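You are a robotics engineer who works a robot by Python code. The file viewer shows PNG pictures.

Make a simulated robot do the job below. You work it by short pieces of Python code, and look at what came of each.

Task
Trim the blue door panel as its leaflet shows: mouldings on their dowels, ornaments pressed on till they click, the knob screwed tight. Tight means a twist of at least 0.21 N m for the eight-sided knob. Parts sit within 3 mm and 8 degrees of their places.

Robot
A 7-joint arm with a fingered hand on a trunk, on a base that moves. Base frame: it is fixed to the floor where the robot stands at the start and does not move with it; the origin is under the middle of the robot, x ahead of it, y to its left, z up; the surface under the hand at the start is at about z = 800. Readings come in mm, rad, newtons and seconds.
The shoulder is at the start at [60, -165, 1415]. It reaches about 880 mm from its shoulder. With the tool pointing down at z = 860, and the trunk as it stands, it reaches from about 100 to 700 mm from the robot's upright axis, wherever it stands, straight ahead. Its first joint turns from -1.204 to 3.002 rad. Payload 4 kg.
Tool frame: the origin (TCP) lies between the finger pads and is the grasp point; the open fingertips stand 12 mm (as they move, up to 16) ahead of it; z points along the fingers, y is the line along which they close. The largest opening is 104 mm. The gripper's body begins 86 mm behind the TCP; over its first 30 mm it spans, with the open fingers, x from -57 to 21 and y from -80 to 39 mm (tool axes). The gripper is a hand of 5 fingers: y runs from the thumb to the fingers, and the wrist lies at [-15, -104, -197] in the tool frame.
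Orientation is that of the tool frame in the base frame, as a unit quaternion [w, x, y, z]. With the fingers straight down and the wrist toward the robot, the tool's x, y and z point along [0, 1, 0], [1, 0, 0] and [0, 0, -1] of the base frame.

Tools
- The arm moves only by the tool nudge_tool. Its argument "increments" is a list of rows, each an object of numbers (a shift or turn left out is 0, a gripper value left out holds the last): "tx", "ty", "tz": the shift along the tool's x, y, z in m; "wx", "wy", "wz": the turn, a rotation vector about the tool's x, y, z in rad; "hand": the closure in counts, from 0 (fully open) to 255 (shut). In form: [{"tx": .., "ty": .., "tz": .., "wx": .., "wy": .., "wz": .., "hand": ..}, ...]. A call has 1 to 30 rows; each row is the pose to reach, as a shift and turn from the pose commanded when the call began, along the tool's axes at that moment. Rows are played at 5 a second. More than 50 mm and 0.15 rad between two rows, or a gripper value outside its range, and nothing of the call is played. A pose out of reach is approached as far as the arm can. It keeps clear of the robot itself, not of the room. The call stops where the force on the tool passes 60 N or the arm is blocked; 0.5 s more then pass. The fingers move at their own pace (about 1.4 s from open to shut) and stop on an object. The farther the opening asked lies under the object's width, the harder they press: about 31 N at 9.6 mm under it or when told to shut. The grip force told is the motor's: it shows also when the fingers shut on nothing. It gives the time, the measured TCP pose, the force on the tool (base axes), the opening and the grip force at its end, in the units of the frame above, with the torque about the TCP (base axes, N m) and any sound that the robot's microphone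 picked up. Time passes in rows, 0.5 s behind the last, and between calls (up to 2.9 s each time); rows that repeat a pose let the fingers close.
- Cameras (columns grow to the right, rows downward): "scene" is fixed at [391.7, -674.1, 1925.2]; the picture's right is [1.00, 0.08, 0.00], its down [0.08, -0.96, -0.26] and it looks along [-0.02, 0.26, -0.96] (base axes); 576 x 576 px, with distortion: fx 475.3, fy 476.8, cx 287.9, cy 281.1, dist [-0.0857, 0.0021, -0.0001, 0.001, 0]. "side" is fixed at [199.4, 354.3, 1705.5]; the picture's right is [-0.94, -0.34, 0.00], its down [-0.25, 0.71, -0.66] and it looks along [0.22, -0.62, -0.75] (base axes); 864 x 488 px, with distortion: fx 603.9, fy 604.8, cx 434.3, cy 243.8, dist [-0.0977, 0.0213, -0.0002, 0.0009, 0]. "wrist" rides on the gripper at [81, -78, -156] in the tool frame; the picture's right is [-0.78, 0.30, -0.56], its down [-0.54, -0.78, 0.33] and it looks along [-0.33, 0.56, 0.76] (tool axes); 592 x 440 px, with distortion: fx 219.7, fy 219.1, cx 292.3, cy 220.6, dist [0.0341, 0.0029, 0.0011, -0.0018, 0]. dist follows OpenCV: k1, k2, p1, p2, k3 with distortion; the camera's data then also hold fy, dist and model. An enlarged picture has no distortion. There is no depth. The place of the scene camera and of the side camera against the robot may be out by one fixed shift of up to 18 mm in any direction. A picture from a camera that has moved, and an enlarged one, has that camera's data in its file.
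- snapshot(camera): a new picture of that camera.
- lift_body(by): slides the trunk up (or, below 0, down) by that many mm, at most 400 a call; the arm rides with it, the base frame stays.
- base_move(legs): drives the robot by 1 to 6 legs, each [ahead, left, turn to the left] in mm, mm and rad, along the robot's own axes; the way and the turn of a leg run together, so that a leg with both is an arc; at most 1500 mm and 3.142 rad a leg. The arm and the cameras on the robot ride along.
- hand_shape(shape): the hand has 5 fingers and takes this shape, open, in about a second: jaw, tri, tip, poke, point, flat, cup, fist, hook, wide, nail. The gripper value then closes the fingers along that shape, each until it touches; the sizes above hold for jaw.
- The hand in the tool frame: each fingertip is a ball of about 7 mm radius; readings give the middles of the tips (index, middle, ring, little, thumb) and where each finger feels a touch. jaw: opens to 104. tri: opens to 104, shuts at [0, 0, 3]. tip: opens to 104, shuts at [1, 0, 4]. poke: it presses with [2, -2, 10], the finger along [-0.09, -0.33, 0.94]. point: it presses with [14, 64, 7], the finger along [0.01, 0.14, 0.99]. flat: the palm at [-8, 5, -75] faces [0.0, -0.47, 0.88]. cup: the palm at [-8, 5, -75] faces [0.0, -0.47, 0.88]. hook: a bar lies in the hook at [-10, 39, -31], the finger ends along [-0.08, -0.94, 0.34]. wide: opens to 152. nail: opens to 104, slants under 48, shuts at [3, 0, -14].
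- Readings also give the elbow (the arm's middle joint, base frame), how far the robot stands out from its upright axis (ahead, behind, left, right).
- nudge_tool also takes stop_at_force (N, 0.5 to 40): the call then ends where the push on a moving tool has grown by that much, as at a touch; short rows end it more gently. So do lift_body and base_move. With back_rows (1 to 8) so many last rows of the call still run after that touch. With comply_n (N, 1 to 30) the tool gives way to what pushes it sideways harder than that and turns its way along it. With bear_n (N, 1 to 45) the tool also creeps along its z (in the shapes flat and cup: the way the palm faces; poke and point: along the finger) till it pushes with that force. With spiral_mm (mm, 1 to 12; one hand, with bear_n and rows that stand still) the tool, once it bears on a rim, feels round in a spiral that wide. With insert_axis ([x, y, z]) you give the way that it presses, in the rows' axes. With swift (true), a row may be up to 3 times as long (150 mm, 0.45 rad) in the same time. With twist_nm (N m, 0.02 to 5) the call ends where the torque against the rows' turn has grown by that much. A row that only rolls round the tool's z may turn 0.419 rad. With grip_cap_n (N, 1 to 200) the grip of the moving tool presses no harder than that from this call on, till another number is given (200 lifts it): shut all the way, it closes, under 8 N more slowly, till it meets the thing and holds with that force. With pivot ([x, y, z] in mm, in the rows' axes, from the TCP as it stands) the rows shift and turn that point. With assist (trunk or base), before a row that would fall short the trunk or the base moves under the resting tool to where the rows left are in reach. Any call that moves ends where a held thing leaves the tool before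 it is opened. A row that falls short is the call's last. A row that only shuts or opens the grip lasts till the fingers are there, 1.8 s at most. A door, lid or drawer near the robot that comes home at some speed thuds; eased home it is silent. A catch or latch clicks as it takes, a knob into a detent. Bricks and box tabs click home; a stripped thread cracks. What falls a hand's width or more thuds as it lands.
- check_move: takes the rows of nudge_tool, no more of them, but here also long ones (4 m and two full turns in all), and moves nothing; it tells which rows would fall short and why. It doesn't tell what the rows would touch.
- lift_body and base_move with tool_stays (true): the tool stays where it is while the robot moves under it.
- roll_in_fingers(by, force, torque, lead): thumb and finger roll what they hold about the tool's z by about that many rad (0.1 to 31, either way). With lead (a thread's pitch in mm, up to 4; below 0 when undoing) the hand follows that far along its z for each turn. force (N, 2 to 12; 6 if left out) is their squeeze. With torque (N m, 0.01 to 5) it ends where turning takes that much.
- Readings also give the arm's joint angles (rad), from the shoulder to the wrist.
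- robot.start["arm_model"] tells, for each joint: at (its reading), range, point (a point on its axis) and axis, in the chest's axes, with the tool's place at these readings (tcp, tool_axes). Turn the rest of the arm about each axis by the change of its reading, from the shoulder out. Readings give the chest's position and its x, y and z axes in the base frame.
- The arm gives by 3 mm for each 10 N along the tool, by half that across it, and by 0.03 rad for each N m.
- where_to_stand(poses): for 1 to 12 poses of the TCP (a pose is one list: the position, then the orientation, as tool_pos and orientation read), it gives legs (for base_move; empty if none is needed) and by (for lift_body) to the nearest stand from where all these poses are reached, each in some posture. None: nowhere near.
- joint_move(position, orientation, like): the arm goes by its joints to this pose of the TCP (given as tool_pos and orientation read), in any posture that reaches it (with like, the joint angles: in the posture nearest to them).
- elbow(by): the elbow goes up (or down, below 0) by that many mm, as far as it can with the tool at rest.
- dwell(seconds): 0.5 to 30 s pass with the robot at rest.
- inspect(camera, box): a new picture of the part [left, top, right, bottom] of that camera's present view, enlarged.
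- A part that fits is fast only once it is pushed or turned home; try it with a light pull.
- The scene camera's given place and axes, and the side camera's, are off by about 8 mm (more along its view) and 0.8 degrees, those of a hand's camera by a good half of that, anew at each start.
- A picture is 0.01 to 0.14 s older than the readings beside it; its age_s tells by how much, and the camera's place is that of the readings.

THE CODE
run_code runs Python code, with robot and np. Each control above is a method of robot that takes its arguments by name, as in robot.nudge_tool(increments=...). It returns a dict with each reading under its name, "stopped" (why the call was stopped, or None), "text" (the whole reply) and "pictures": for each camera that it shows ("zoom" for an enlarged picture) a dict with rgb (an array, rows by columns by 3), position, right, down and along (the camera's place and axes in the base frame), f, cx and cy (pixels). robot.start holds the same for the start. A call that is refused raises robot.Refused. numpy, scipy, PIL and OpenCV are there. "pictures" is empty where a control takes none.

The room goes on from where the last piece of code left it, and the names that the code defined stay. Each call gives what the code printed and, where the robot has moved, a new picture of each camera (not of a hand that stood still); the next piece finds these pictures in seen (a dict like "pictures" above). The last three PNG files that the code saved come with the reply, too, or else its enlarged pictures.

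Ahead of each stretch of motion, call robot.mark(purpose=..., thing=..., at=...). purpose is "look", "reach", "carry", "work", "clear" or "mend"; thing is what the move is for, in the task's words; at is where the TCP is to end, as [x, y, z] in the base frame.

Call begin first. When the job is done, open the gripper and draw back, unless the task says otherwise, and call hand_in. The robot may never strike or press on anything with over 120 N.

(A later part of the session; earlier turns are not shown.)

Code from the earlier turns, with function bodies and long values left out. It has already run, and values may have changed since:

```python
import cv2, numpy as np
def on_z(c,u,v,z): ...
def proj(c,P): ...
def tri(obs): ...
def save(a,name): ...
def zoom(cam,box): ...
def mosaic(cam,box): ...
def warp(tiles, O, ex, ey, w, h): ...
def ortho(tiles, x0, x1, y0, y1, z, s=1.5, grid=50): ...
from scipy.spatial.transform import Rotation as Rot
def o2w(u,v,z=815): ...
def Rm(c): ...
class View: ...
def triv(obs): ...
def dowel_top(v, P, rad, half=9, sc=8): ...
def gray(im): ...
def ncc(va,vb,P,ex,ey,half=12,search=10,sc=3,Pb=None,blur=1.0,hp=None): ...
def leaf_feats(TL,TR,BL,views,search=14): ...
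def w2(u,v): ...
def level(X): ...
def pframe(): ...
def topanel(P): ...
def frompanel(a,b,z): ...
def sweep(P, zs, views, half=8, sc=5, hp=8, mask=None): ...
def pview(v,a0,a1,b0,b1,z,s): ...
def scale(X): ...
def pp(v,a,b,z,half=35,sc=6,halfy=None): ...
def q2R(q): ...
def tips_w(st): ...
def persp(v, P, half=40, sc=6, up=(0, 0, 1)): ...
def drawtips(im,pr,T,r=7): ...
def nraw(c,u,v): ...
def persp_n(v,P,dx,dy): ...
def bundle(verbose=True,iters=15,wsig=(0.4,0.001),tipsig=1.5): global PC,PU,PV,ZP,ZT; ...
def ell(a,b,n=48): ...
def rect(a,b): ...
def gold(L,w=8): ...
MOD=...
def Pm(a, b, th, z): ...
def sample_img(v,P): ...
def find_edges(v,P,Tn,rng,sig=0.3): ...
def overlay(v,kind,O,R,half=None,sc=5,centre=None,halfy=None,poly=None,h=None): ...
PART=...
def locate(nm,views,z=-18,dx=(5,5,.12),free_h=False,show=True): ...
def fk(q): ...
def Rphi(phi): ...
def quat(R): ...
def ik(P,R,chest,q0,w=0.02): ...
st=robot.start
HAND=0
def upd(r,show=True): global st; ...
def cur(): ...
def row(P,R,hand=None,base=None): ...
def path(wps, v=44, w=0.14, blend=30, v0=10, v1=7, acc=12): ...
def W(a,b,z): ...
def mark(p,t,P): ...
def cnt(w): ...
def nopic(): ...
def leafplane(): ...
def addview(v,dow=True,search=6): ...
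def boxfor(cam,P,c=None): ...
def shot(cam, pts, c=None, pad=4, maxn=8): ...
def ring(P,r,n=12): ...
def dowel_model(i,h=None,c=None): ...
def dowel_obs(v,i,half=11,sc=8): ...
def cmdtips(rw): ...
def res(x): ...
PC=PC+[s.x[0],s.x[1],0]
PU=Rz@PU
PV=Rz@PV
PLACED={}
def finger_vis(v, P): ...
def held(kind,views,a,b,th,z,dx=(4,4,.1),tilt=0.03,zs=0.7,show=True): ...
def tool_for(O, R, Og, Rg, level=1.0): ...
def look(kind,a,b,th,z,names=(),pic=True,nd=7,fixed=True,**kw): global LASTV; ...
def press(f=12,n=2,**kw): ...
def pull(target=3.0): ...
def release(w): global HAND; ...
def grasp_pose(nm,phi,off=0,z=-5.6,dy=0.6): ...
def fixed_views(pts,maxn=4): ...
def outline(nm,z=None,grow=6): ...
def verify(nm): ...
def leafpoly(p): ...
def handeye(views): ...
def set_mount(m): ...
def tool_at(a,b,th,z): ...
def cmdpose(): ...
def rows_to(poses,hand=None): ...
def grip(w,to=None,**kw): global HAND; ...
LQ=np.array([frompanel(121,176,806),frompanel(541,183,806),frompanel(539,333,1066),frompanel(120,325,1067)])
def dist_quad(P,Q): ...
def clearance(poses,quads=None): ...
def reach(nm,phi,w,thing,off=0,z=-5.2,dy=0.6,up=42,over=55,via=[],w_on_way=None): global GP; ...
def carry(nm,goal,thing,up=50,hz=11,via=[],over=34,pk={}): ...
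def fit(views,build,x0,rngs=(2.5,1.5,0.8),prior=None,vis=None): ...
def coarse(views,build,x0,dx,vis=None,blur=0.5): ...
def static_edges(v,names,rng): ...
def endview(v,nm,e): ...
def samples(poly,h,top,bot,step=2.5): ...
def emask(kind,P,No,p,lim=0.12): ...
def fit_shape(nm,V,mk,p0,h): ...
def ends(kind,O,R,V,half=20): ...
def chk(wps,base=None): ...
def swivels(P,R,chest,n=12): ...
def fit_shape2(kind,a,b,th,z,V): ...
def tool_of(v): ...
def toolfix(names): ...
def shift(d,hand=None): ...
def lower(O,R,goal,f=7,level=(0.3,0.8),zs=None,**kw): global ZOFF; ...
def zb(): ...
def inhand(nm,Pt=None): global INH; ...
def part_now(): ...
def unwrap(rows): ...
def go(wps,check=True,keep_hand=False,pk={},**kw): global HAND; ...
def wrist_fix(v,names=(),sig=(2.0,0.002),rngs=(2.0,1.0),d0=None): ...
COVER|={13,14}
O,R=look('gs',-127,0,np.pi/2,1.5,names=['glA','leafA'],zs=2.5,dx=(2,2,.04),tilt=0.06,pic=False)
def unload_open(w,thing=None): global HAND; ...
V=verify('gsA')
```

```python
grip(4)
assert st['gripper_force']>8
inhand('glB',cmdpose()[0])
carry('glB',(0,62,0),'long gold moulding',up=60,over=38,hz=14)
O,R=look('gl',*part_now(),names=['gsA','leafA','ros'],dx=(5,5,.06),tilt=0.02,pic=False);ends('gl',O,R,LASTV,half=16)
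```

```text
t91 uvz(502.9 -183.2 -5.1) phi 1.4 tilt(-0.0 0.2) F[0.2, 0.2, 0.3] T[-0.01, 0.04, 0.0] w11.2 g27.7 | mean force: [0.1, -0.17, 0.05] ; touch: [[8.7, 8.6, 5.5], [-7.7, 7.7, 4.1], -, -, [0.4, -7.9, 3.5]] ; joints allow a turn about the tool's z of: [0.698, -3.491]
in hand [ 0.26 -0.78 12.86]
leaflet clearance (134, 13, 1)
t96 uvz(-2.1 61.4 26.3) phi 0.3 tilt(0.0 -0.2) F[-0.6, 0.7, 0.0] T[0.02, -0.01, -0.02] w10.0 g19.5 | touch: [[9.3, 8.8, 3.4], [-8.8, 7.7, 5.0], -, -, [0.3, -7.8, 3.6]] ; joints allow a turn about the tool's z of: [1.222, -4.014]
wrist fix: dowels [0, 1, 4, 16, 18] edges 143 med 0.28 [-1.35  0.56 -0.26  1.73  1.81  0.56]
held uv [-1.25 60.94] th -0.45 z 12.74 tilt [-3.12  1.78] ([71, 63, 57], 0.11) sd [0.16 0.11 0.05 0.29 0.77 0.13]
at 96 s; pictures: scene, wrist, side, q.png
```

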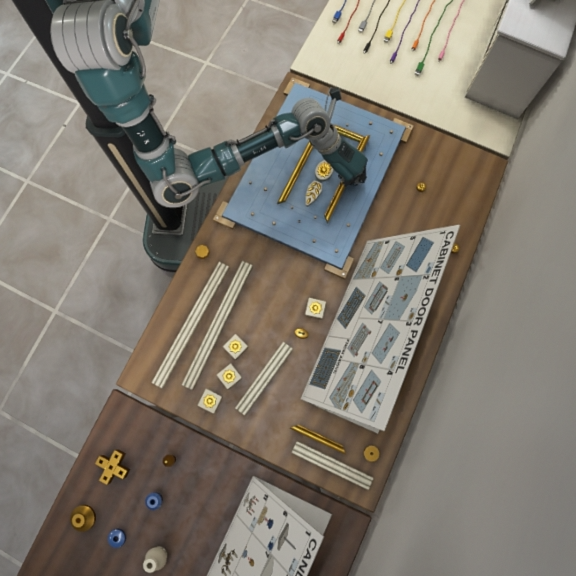

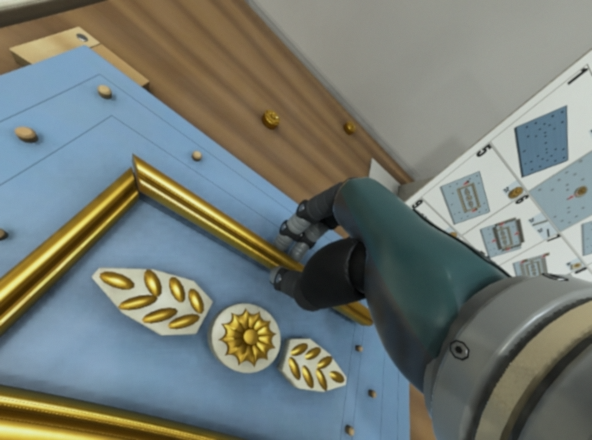

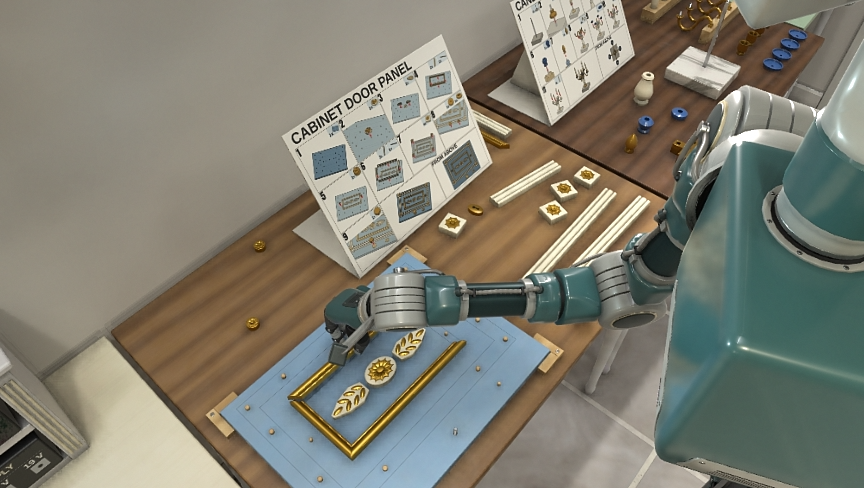

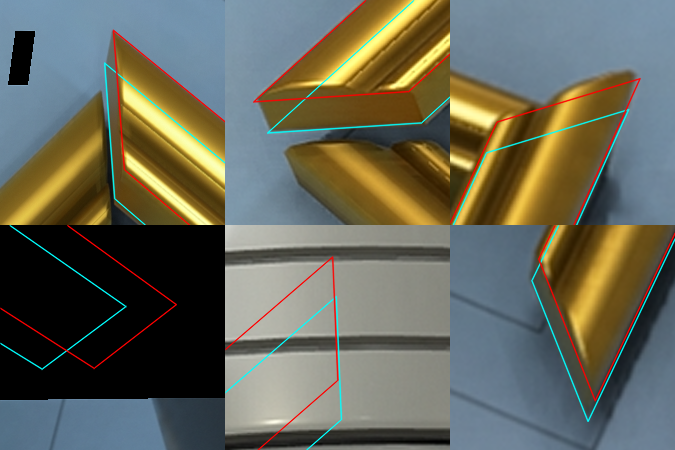

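```python
mark('work','long gold moulding',tool_at(0,62,0,0)[0])
lower(O,R,(0.3,62.2,0),level=(0.1,0.9),zs=[13.2,12,10.5,9,7.5,6,4.5,3,1.5,0,-1.5,-2.5],f=8)
COVER|={11,12}
O,R=look('gl',0,62,0,max(0,zb()),names=['gsA','leafA','ros'],zs=2,dx=(2,2,.015),pic=False)
```

```text
t99 uvz(0.5 63.5 12.9) phi 0.4 tilt(1.4 -0.1) F[-0.8, -0.1, 1.4] T[0.0, 0.02, 0.01] w10.0 g18.9 | touch: [[8.5, 7.5, 2.5], [-7.6, 6.8, 3.1], -, -, [0.3, -7.1, 4.4]] ; joints allow a turn about the tool's z of: [1.222, -3.84]
   part bottom at -1.8
wrist fix: dowels [0, 1, 16, 18] edges 138 med 0.24 [ 0.27  1.25 -0.89  3.49  4.02 -0.94]
held uv [-0.26 62.73] th 0.09 z -1.06 tilt [-2.35  0.7 ] ([70, 59, 57], 0.11) sd [0.16 0.12 0.05 0.26 0.88 0.11]
at 99 s; pictures: scene, wrist, side
```

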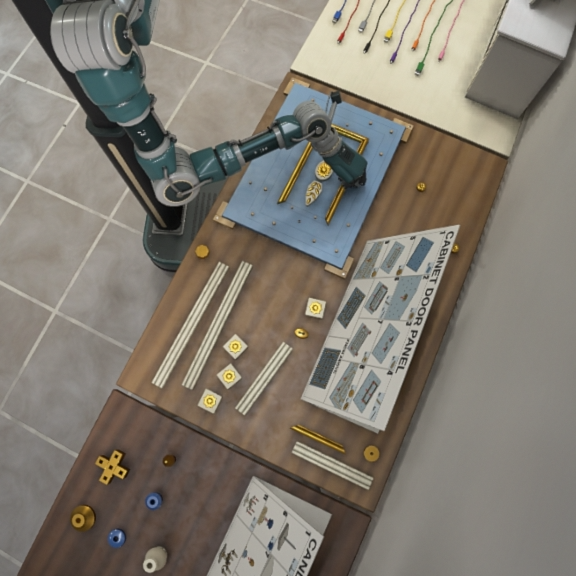

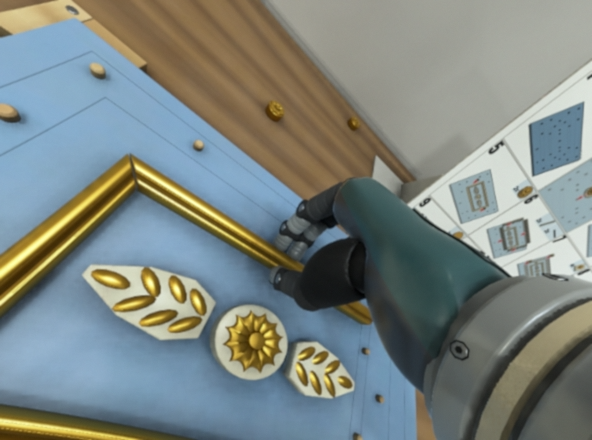

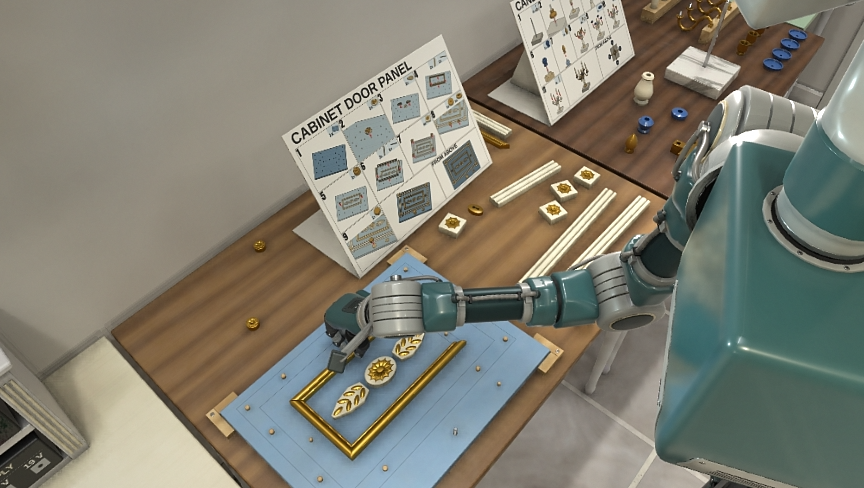

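```python
press(10,n=2)
PART['glB']=['gl',-0.2,62.5,0];PLACED['glB']=1
unload_open(27,'long gold moulding')
MS2=View('scene',mosaic('scene',[200,400,400,576]));MD2=View('side',mosaic('side',[440,0,680,150]))
save(MS2.warp(W(530,440,-18),PU/2.2,-PV/2.2,1000,800),'q.png')
a=zoom('scene',[230,440,366,576]);b=zoom('side',[430,0,690,146]);save(a['rgb'],'q2.png');save(b['rgb'],'q3.png')
```

```text
t99 uvz(0.2 64.5 13.5) phi 0.5 tilt(1.4 0.2) F[-2.7, 0.9, 8.0] T[-0.01, 0.03, -0.01] w9.9 g19.8 | mean force: [-1.4, 1.07, 4.72] ; touch: [[9.5, 7.1, 3.2], [-8.7, 7.0, 2.3], -, -, [0.2, -9.2, 3.4]] ; joints allow a turn about the tool's z of: [1.222, -3.84]
   part bottom at -0.6
open 20.1 [-0.4, 0.1, 0.4] []
at 100 s; pictures: scene, wrist, side, q.png, q2.png, q3.png
```

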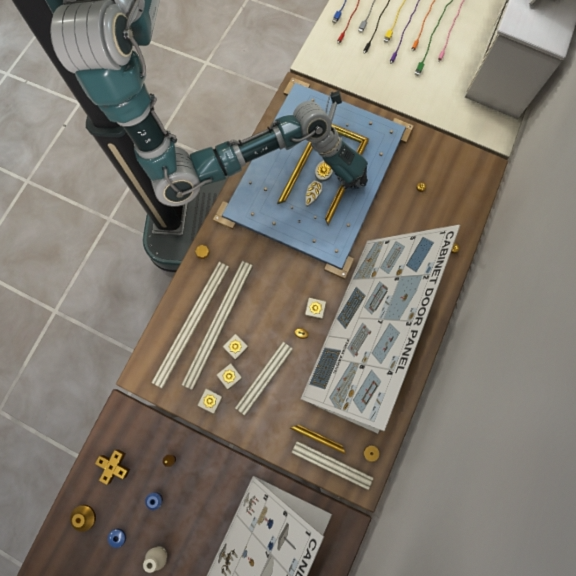

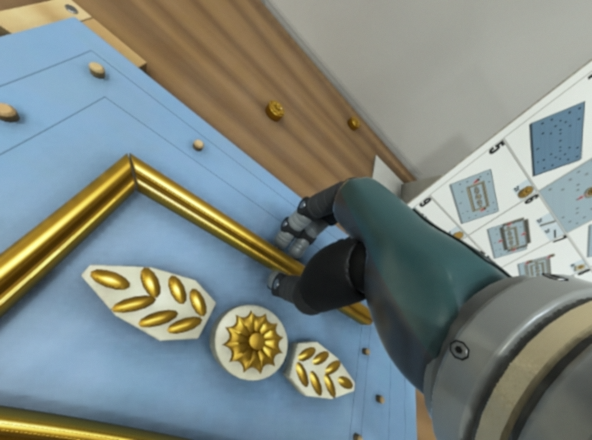

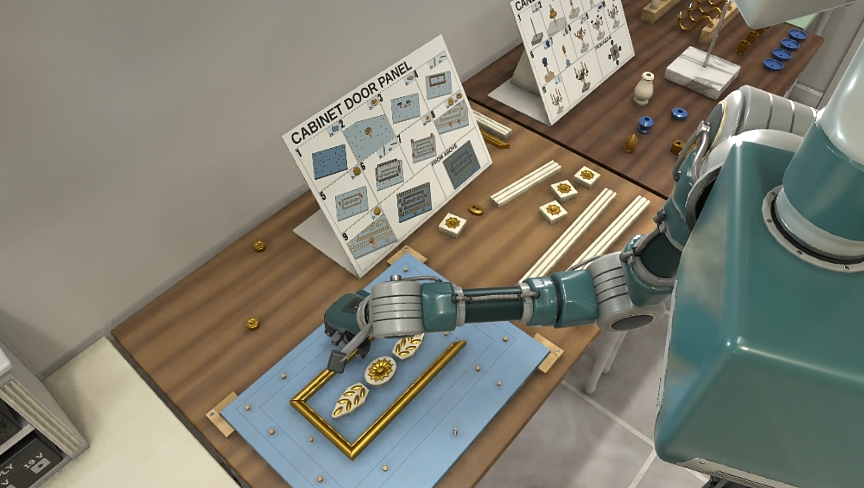

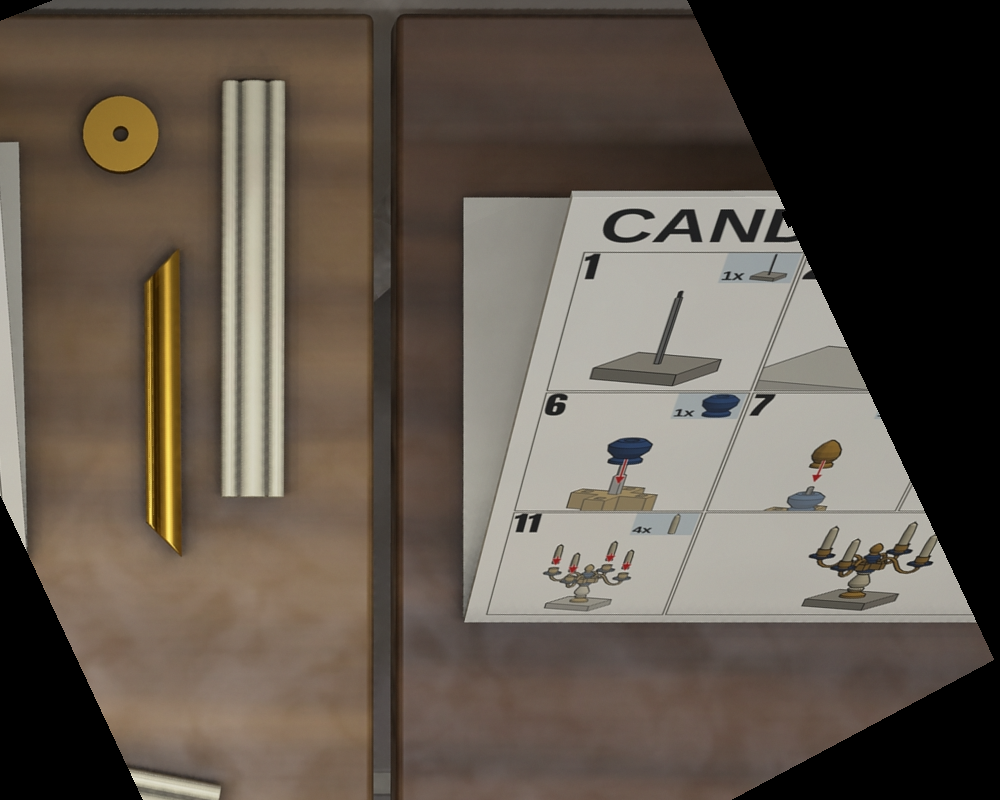

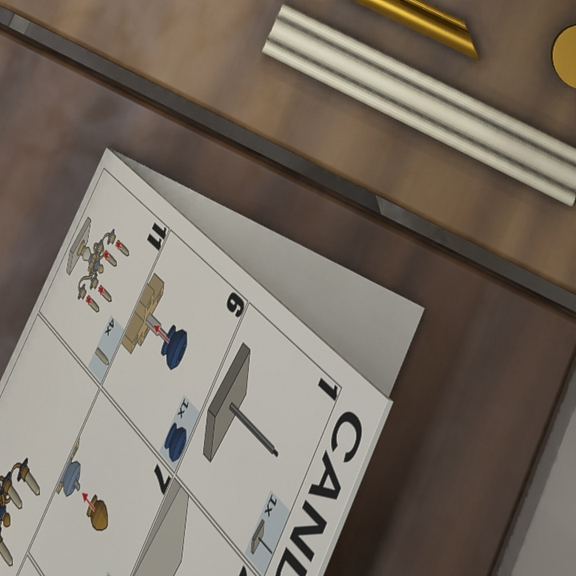

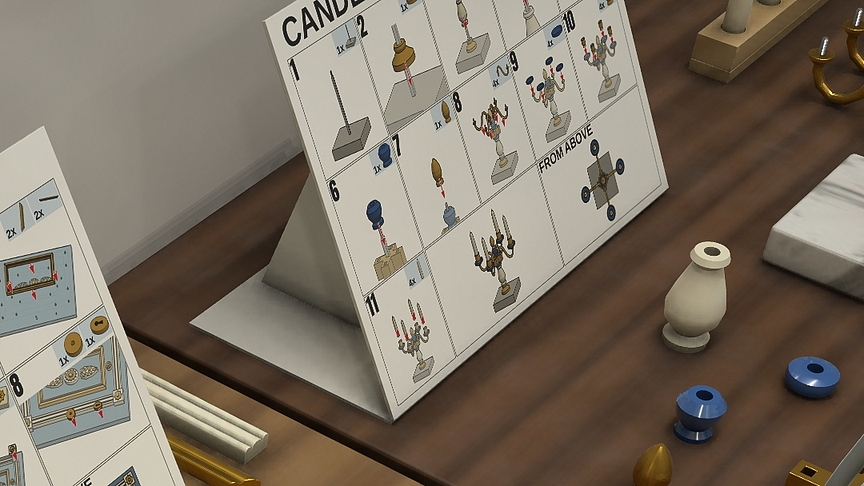

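```python
def wpt(v,c,u,w): return (v,nraw(c,u,w)) 
va=View('scene',[a]);vb=View('side',[b])
TL2,e=triv([(va,[(392-a['cx'])/a['f'],(400-a['cy'])/a['f']]),(vb,[(263-b['cx'])/b['f'],(20-b['cy'])/b['f']])]);BL2,e2=triv([(va,[(106-a['cx'])/a['f'],(149-a['cy'])/a['f']]),(vb,[(394-b['cx'])/b['f'],(420-b['cy'])/b['f']])])
print(topanel(TL2),e,topanel(BL2),e2)
LQ2=np.array([BL2,BL2+PU*350,TL2+PU*350,TL2])
def Rroll(phi,rho,pitch=0): return Rphi(phi)@Rot.from_rotvec([0,np.radians(rho),0]).as_matrix()@Rot.from_rotvec([np.radians(pitch),0,0]).as_matrix()
R=Rroll(-90,30);print('wrist offset',topanel(PC+R@[-15,-104,-197])-[0,0,PC[2]])
mark('reach','short gold moulding',W(604,232,-7))
P0,R0=cmdpose()
go([(P0+[0,0,40],R0),(W(380,40,60),Rroll(-70,15))],pk=dict(blend=30))
upd(robot.hand_shape(shape='tip'));HAND=0;print(st['fingertips'])
upd(robot.lift_body(by=-110,tool_stays=True));print(st['chest position'],st['joint angles'])
P0,R0=cur();C=P0+R0@[-15,5,-50];V=fixed_views(np.vstack([ring(C,60),ring(P0+R0@[81,-78,-156],30)]),4)
vw=View('wrist',mosaic('wrist',[260,160,430,330]))
ims=[]
for v in V+[vw]:
    im,pr=persp(v,C,75,3.3);drawtips(im,pr,tips_w(st),6.5);ims.append(im)
save(np.hstack(ims),'q.png')
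```

```text
[ 739.85  309.11 1065.09] [0.13, 0.13] [741.06 157.99 804.82] [0.15, 0.15]
wrist offset [-104.   -111.49  163.11]
t104 uvz(381.3 41.7 60.5) phi -70.1 tilt(-5.1 13.8) F[0.0, 0.8, 0.7] T[0.01, -0.01, -0.01] w28.6 g0.0 | joints allow a turn about the tool's z of: [3.491, -6.283]
t105 uvz(381.3 41.7 60.5) phi -70.1 tilt(-5.1 13.8) F[0.4, -0.7, 0.0] T[-0.02, -0.02, -0.02] w97.5 g0.0 | 
[[-0.2, 58.1, 3.5], [-9.4, -2.6, -44.0], [-25.0, -7.3, -55.5], [-36.1, -7.7, -62.1], [0.4, -59.5, 1.7]]
t107 uvz(380.6 40.5 61.6) phi -70.1 tilt(-5.1 13.8) F[0.5, 0.2, -1.9] T[0.0, -0.02, -0.02] w97.1 g0.1 | 
[0.4, -4.5, 1235.5] [-0.244, 0.405, 0.461, 2.183, -0.086, -1.7, 1.353]
at 108 s; pictures: scene, wrist, side, q.png
```

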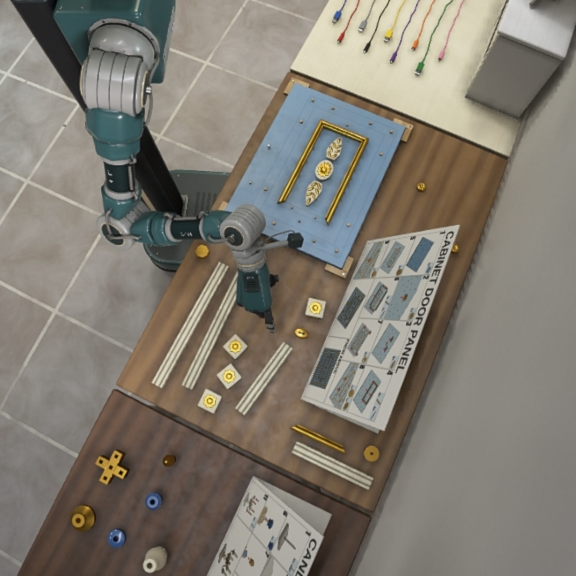

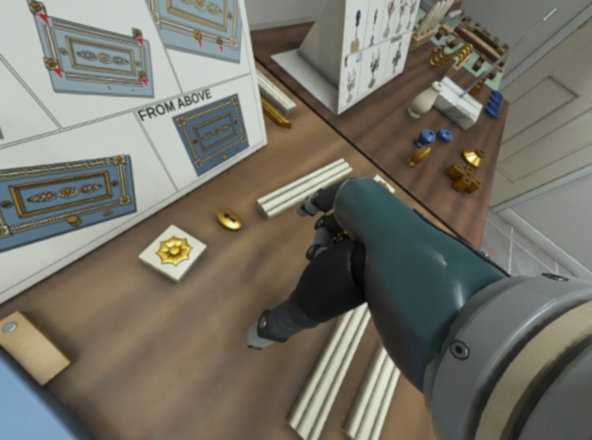

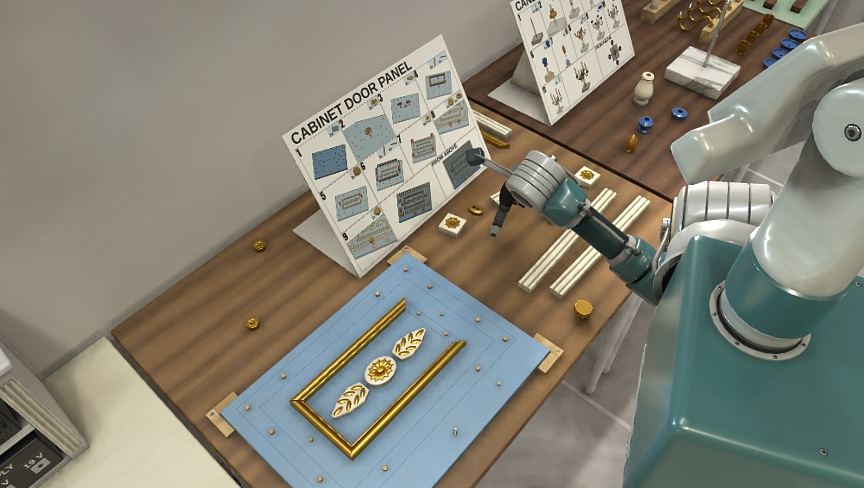

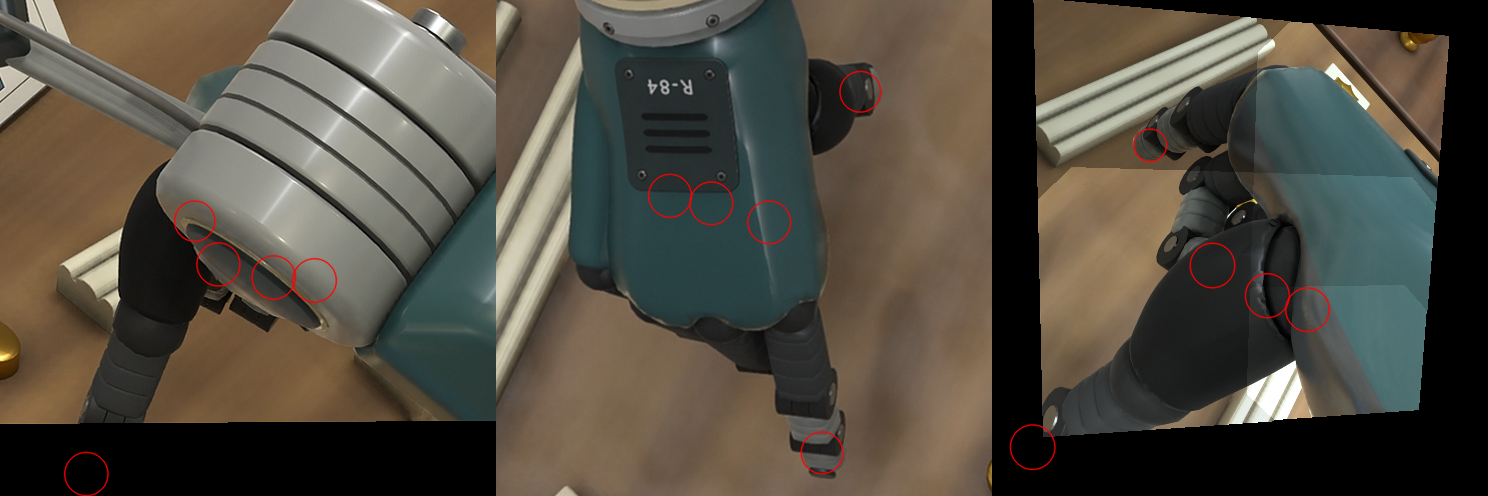

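```python
def tool_ray(v,px,py,xplane):
    n=persp_n(v,C,px/3.3-75,py/3.3-75);p,r=v.ray(n);p=R0.T@(p-P0);r=R0.T@r;return p+r*(xplane-p[0])/r[0]
print('middle DIP',tool_ray(vw,180,246,-2),'PIP',tool_ray(vw,198,178,-2),'index DIP',tool_ray(vw,167,121,8),'index PIP',tool_ray(vw,192,104,10))
print('side ring/little low points',tool_ray(V[0],255,328,-27),tool_ray(V[0],255,328,-42),tool_ray(V[0],212,312,-27),tool_ray(V[0],212,312,-10))
print('scene: mid PIP',tool_ray(V[1],255,368,-10),'ring',tool_ray(V[1],205,338,-27),'little',tool_ray(V[1],100,288,-45))
ims=[]
for v in V:
    im,pr=persp(v,P0+R0@[81,-78,-156],40,5);drawtips(im,pr,[P0+R0@[81,-78,-156]],24);ims.append(im)
save(np.hstack(ims),'q.png')
SPH=np.array([[0,32,-22,11],[0,-30,-25,12],[-35,15,-65,24],[0,20,-70,24],[-15,-20,-100,40],[-15,-60,-140,38],[-15,-80,-165,36],[-15,-104,-197,50],[83,-80,-162,25],[45,-90,-175,15]],float)
def clearance(poses,quads=None):
    best=(1e9,)
    sh=np.array(st['chest position'])+np.array([60,-160,-230])@np.array(st['chest axes'])
    for i,(P,R,*_) in enumerate(poses):
        C=P+SPH[:,:3]@R.T;rr=SPH[:,3];w_=C[7];d=(sh-w_);d/=np.linalg.norm(d);C=np.vstack([C,w_+d*70,w_+d*140,w_+d*210]);rr=np.r_[rr,45,42,42]
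        for j,Q in enumerate([LQ,LQ2]):
            c=dist_quad(C,Q)-rr
            if c.min()<best[0]: best=(round(float(c.min())),i,int(c.argmin()),j)
    return best
for nm,u,v0s in(('gsB',604,(222,236)),('wsB',644,(255,275))):
    for v0 in v0s:
        for phi,rho in((-90,15),(-90,22),(-90,30),(90,-15),(90,-22),(90,-30)):
            R=Rroll(phi,rho);P=W(u,v0,-7);print(nm,v0,phi,rho,clearance([(P,R),(P+[0,0,25],R),(P+[0,0,50],R)]),'reach %.0f'%np.linalg.norm(P+R@[-15,-104,-197]-np.array(st['chest position'])-[60,-160,0]))
```

```text
middle DIP [ -2.     2.08 -34.07] PIP [ -2.    29.46 -32.1 ] index DIP [  8.    55.15 -16.  ] index PIP [ 10.    52.61 -33.35]
side ring/little low points [-27.   -14.88 -40.16] [-42.   129.22 106.75] [-27.   143.88 123.72] [-10.   -52.76 -77.19]
scene: mid PIP [-10.    41.26 -45.94] ring [-27.    32.62 -45.87] little [-45.    28.01 -90.55]
gsB 222 -90 15 (-1, 0, 8, 0) reach 622
gsB 222 -90 22 (20, 0, 8, 0) reach 608
gsB 222 -90 30 (21, 1, 1, 0) reach 596
gsB 222 90 -15 (20, 1, 0, 0) reach 760
gsB 222 90 -22 (20, 1, 0, 0) reach 746
gsB 222 90 -30 (20, 1, 0, 0) reach 732
gsB 236 -90 15 (-13, 0, 8, 0) reach 633
gsB 236 -90 22 (7, 0, 8, 0) reach 619
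gsB 236 -90 30 (22, 2, 1, 0) reach 607
gsB 236 90 -15 (20, 0, 3, 0) reach 770
gsB 236 90 -22 (20, 2, 0, 0) reach 755
gsB 236 90 -30 (20, 2, 0, 0) reach 741
wsB 255 -90 15 (-1, 0, 8, 0) reach 668
wsB 255 -90 22 (4, 0, 8, 0) reach 654
wsB 255 -90 30 (20, 0, 8, 0) reach 641
wsB 255 90 -15 (-5, 0, 6, 1) reach 809
wsB 255 90 -22 (4, 0, 5, 1) reach 795
wsB 255 90 -30 (12, 0, 5, 1) reach 781
wsB 275 -90 15 (-1, 2, 8, 0) reach 684
wsB 275 -90 22 (-1, 0, 8, 0) reach 669
wsB 275 -90 30 (7, 0, 8, 0) reach 656
wsB 275 90 -15 (-19, 0, 7, 1) reach 823
wsB 275 90 -22 (-8, 0, 6, 1) reach 808
wsB 275 90 -30 (2, 0, 5, 1) reach 794
at 108 s; pictures: q.png
```

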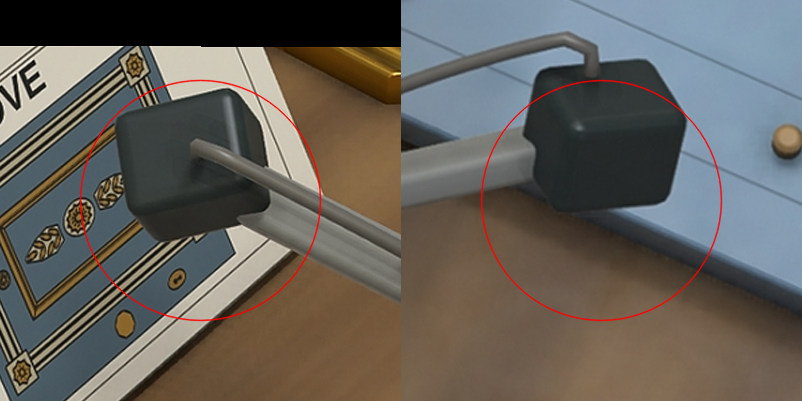

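```python
SPH[8]=[86,-86,-167,22]
def finger_vis(v,P):
    P0,R0=cur();T=np.array(st['fingertips']);caps=[]
    for t in T[:2]:
        if t[2]>-25: caps+=[(t,t+[0,9,-20],8.5),(t+[0,9,-20],np.array([t[0],max(t[1]+8,30),-50]),10)]
        else: caps+=[(np.array([-9,2,-34.]),np.array([-9,29,-33.]),10)]
    t=T[4];caps+=[(t,t+[0,-7,-20],9),(t+[0,-7,-20],np.array([-3,-35,-50]),11),(np.array([-3,-35,-50]),np.array([-8,-30,-90]),19),(np.array([-18,15,-70]),np.array([-15,-60,-150]),42)]
    if v.cam!='wrist':
        caps+=[(np.array([-15,-70,-155.]),np.array([-15,-104,-197.]),48),(np.array([86,-86,-167.]),np.array([86,-86,-167.1]),20),(np.array([86,-86,-167.]),np.array([10,-90,-175.]),9),(np.array([-15,-104,-197.]),R0.T@(np.array(st['elbow'])-P0),42)]
    p=R0.T@(v.pose()[0]-P0);Q=(P-P0)@R0;d=p-Q;d/=np.linalg.norm(d,axis=1)[:,None];ok=np.ones(len(P),bool)
    for A,B,r in caps:
        for s_ in np.linspace(0,1,9):
            C=A+(B-A)*s_-Q;al=np.maximum((C*d).sum(1),0);ok&=np.linalg.norm(C-d*al[:,None],axis=1)>r
    return ok
V=verify('glB')
R=Rroll(-89.6,28);G=W(603.5,225,-5.9);GP=(G,R);mark('reach','short gold moulding',G)
wps=[(W(590,130,45),R,cnt(22)),(G+[0,0,17]-PV*2,R,cnt(22))];print(clearance(path(wps,blend=50)))
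go(wps,pk=dict(blend=50));print(st['fingertips'],st['joint angles'],topanel(st['elbow']))
Pt,v=toolfix(['gsB','wsB','plate'])
Tt=Pt+np.array(st['fingertips'])[[0,4]]@tool_of(v)[1].T;print([topanel(t)-[0,0,ZP] for t in Tt])
vs=shot('scene',ring(Pt,30));ims=[]
for vv in(v,vs):
    im,pr=persp(vv,Pt,40,5);drawtips(im,pr,Tt)
    for nm in('gsB','wsB'):
        O_,R_=Pm(*PART[nm][1:],-18);pl,h=MOD[PART[nm][0]][:2];cv2.polylines(im,[np.round(pr(O_+np.c_[pl,[h]*4]@R_.T)[0]*16).astype(np.int32)],True,(0,255,255),1,cv2.LINE_AA,4)
    ims.append(im)
save(np.hstack(ims),'q.png')
```

```text
held uv [ 0.44 63.22] th -0.04 z -0.88 tilt [-1.21  0.06] ([132, 78], 0.09) sd [0.13 0.14 0.03 0.15 0.97 0.08]
(20, 9, 1, 0)
t113 uvz(603.3 224.3 11.7) phi -89.8 tilt(-0.3 26.6) F[-0.2, 0.6, -0.2] T[-0.02, 0.01, -0.01] w18.4 g0.0 | joints allow a turn about the tool's z of: [0.873, -1.222]
[[-0.2, 16.4, 4.7], [-8.8, -3.9, -47.1], [-25.0, -7.3, -55.5], [-36.1, -7.7, -62.1], [-0.2, -18.9, 3.4]] [0.262, 0.66, 0.541, 1.079, -0.138, -1.07, 1.497] [ 381.14 -180.93  986.5 ]
wrist fix: dowels [] edges 154 med 0.31 [ 0.24  1.78  0.68  8.8  -2.11 -3.89]
tcp by camera [603.82 224.     9.21] cam reading [603.4  223.95  10.09] commanded [603.47 223.12  11.46]
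[array([620.22, 226.18,   5.07]), array([584.92, 225.21,   5.99])]
at 113 s; pictures: scene, wrist, side, q.png
```

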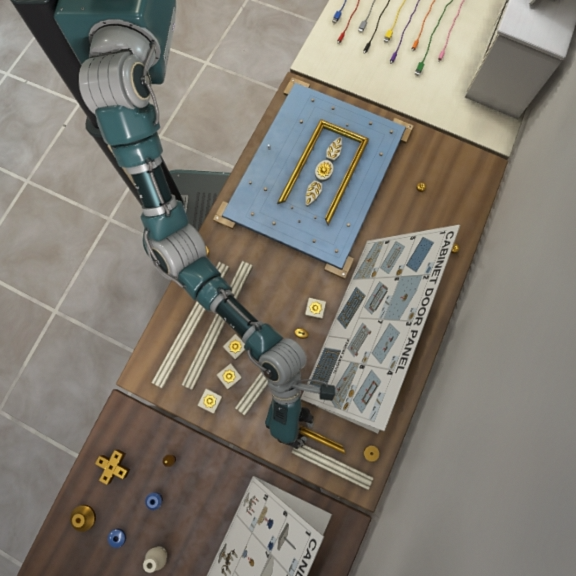

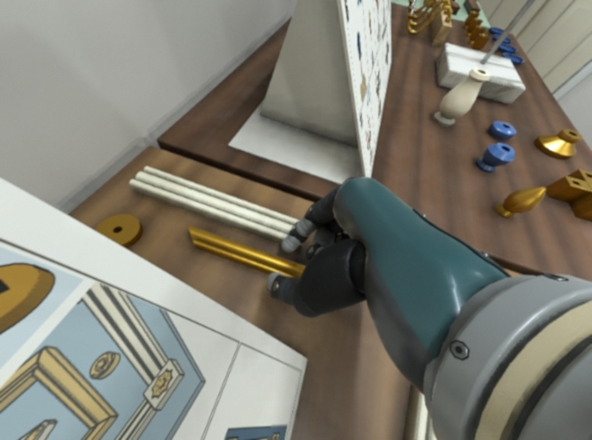

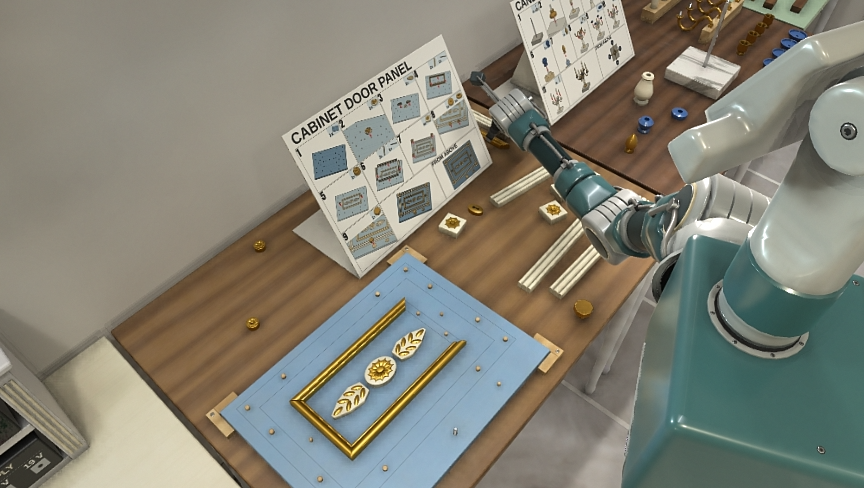

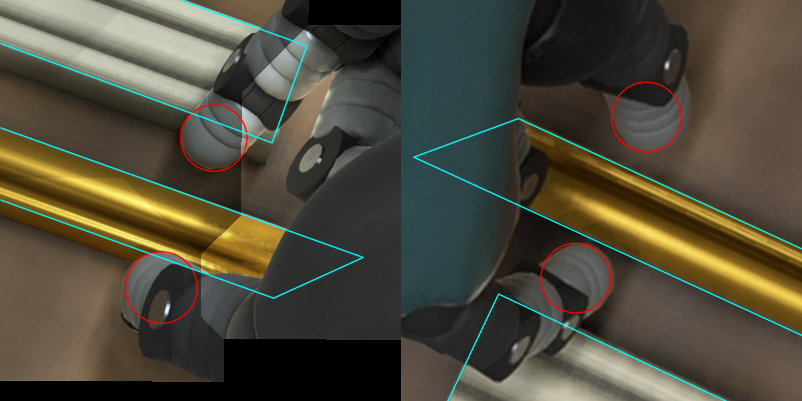

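```python
def creep(d,n,f=3,**kw):
    base=Pc,Rc=cmdpose();return upd(robot.nudge_tool(increments=[row(Pc+np.array(d)*k/n,Rc,None,base) for k in range(1,n+1)],stop_at_force=f,**kw))
creep(-PU*0.6+[0,0,-14.6],5)
Pt,v=toolfix(['gsB','wsB','plate']);Tt=Pt+np.array(st['fingertips'])[[0,4]]@tool_of(v)[1].T;print([topanel(t)-[0,0,ZP-18] for t in Tt]);nopic()
```

```text
t115 uvz(601.6 222.1 -3.3) phi -89.8 tilt(-0.3 26.6) F[-0.7, -0.8, 0.1] T[0.0, -0.03, 0.01] w18.6 g0.1 | joints allow a turn about the tool's z of: [0.873, -1.92]
wrist fix: dowels [] edges 138 med 0.32 [ 0.69  2.12  1.95  9.49 -1.76 -6.75]
tcp by camera [603.14 223.04  -4.21] cam reading [601.98 223.55  -2.21] commanded [602.87 223.16  -3.09]
[array([619.54, 225.26,   9.66]), array([584.25, 224.2 ,  10.55])]
at 115 s; pictures: scene, wrist, side
```

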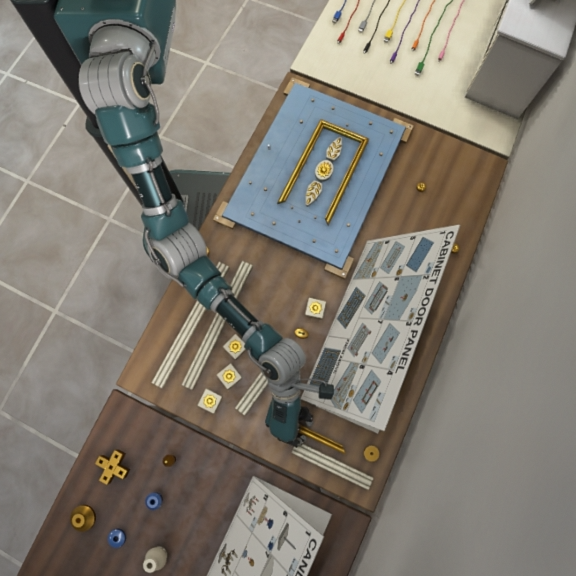

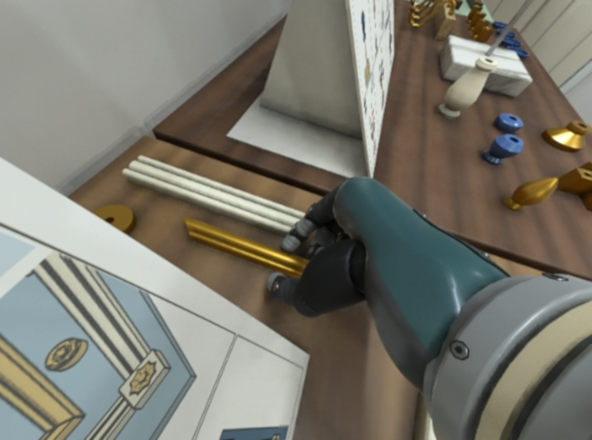

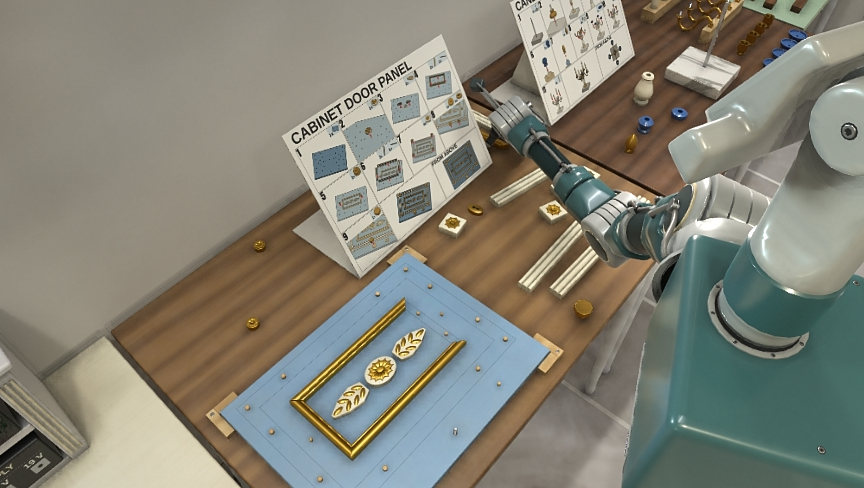

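```python
creep([0,0,-2.2],2)
grip(3)
assert st['gripper_force']>8
Pt,v=toolfix(['wsB','plate']);k,a_,b_,th=PART['gsB']
vs=shot('scene',outline('gsB'));x,(O,R)=held('gs',[v,vs],a_-1,b_,th,-18,zs=0.1,tilt=0.01,dx=(3,2,.06))
PART['gsB'][1:]=x[:3];P0,R0=tool_of(v);INH=(R0.T@(O-P0),R0.T@Pm(*x[:3],-18)[1]);print(INH[0])
def tool_at(a,b,th,z):
    O,R=Pm(a,b,th,z);Rt=R@INH[1].T;return O-Rt@INH[0],Rt
def carry(nm,goal,thing,up=50,hz=11,via=[],over=34,pk={},dry=False):
    P0,R0=cmdpose();G,R=tool_at(*goal,hz);R=R@cur()[1].T@R0;mark('carry',thing,tool_at(*goal,0)[0])
    wps=([(P0+[0,0,up],R0)] if up else [])+via+[(G+[0,0,over-hz],R),(G,R)];c=clearance(path(wps,blend=25));print('leaflet clearance',c);assert c[0]>8
    if dry: return chk(wps)
    return go(wps,keep_hand=True,pk={'blend':25,**pk})
Pc,Rc=cmdpose()
VIA=[(W(598,205,25),Rc),(W(570,60,55),Rc)]
print(carry('gsB',(127,0,-np.pi/2),'short gold moulding',up=0,via=[(Pc+[0,0,20],Rc)]+VIA,hz=15,over=40,dry=True));nopic()
```

```text
t116 uvz(602.6 223.7 -5.6) phi -89.8 tilt(-0.3 26.6) F[0.9, -0.1, -0.3] T[0.0, -0.02, 0.0] w18.6 g0.0 | joints allow a turn about the tool's z of: [0.873, -1.92]
t117 uvz(602.5 223.7 -5.5) phi -89.8 tilt(-0.3 26.6) F[-0.9, -0.4, -0.4] T[-0.01, -0.03, 0.02] w9.1 g21.1 | mean force: [0.17, -0.22, 0.03] ; touch: [[1.4, 7.7, 4.0], -, -, -, [-0.4, -7.9, 3.3]] ; joints allow a turn about the tool's z of: [0.873, -1.92]
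wrist fix: dowels [] edges 91 med 0.30 [ 2.45  2.02 -0.52  4.8  -0.49 -2.99]
tcp by camera [601.66 222.19  -5.23] cam reading [601.99 224.9   -5.24] commanded [602.81 222.93  -5.89]
held uv [604.73 257.09] th -91.99 z -18.00 tilt [0.01 0.03] ([13, 3], 0.15) sd [0.18 0.62 0.47 0.1  0.57 0.58]
[24.93  3.28 27.54]
leaflet clearance (20, 1, 1, 0)
(19, 'every row is in reach')
at 117 s; pictures: scene, wrist, side
```

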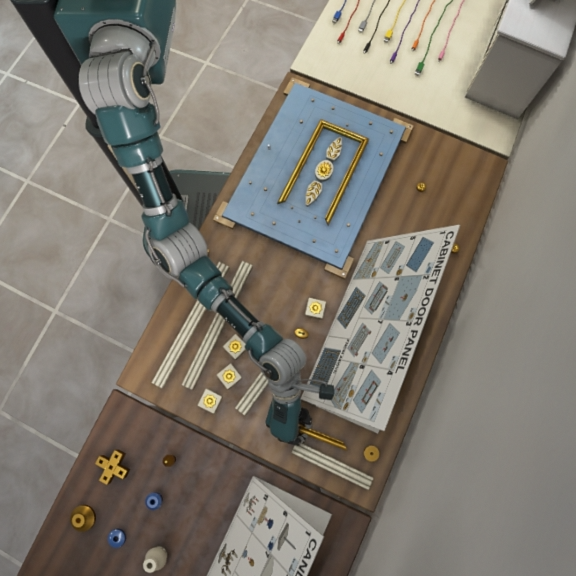

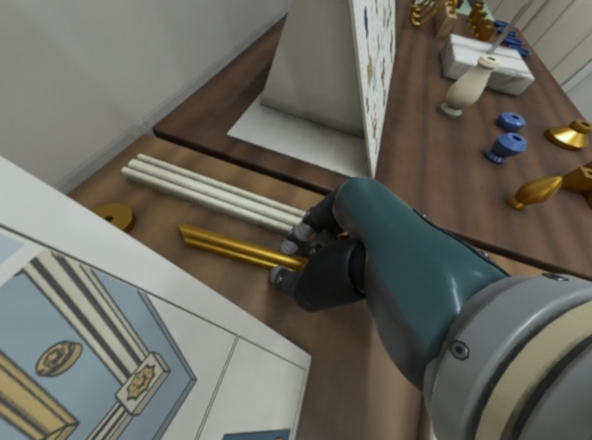

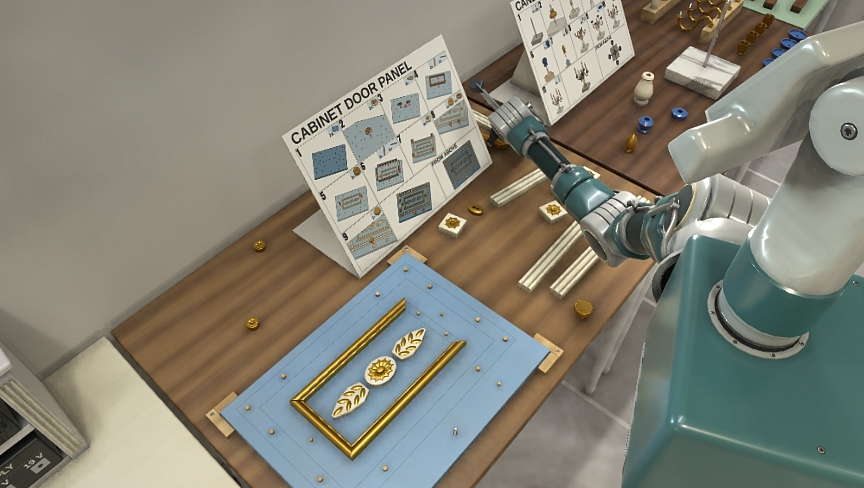

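```python
PART['gsB'][1:]=[600,256,np.radians(-85)]
vw=shot('wrist',np.vstack([outline('gsB'),outline('wsB')]),maxn=10);wrist_fix(vw,['wsB','plate'],rngs=(3,2,1))
vs=shot('scene',outline('gsB',grow=15));x,(O,R)=held('gs',[vw,vs],600,256,np.radians(-85),-18,zs=0.1,tilt=0.01,dx=(5,3,.1))
ends('gs',O,R,[vw,vs],half=20)
PART['gsB'][1:]=x[:3];P0,R0=tool_of(vw);INH=(R0.T@(O-P0),R0.T@Pm(*x[:3],-18)[1]);print(INH[0],topanel(P0))
```

```text
wrist fix: dowels [] edges 64 med 0.22 [ 0.56  0.58  0.98 -0.27  0.17 -0.45]
held uv [600.96 258.87] th -86.05 z -31.38 tilt [ 4.74 -0.79] ([49, 25], 0.07) sd [0.21 0.21 0.19 0.37 1.35 0.6 ]
[19.07 -1.1  38.32] [602.22 224.18 812.43]
at 117 s; pictures: q.png
```

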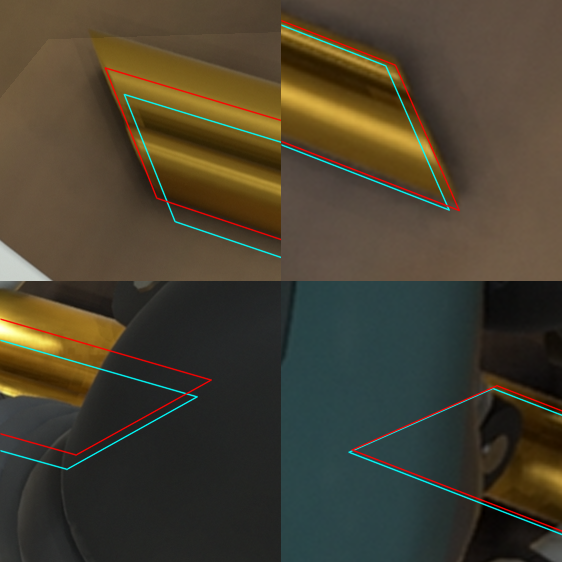

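```python
_fit=fit
def fit(views,build,x0,rngs=(2.5,1.5,0.8),prior=None,vis=None):
    return _fit(views,build,x0,rngs,(lambda x:np.repeat(prior(x),64)/8) if prior else None,vis)
x,(O,R)=held('gs',[vw,vs],600.5,257,np.radians(-86),-18,zs=0.1,tilt=0.01,dx=(2,2,.03))
PART['gsB'][1:]=x[:3];P0,R0=tool_of(vw);INH=(R0.T@(O-P0),R0.T@Pm(*x[:3],-18)[1]);print(INH[0],topanel(P0))
assert abs(x[3]+18)<1
Pc,Rc=cmdpose()
carry('gsB',(127,0,-np.pi/2),'short gold moulding',up=0,via=[(Pc+[0,0,20],Rc)]+VIA,hz=17,over=42)
O,R=look('gs',*part_now(),names=['glA','glB','leafB'],dx=(5,5,.08),tilt=0.08,zs=2,pic=False);ends('gs',O,R,LASTV,half=20)
```

```text
held uv [599.16 256.37] th -86.02 z -17.99 tilt [-0.07 -0.14] ([45, 28], 0.0) sd [0.09 0.17 0.13 0.1  0.52 0.37]
[23.08 -2.91 25.31] [602.22 224.18 812.43]
leaflet clearance (20, 1, 1, 0)
t122 uvz(126.9 -31.8 28.4) phi -93.6 tilt(2.0 26.6) F[-0.1, 0.6, -0.7] T[0.0, 0.01, 0.0] w9.3 g19.9 | touch: [[1.4, 8.0, 4.5], -, -, -, [0.0, -7.8, 2.4]] ; joints allow a turn about the tool's z of: [0.175, -6.283]
wrist fix: dowels [2, 3, 6, 18] edges 113 med 0.74 [ 2.01 -0.13  1.26  1.96  1.58 -1.34]
held uv [130.22   4.22] th -93.40 z 19.63 tilt [-13.97  -0.99] ([21, 49], 0.04) sd [0.12 0.26 0.14 0.22 0.98 0.44]
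at 122 s; pictures: scene, wrist, side, q.png
```

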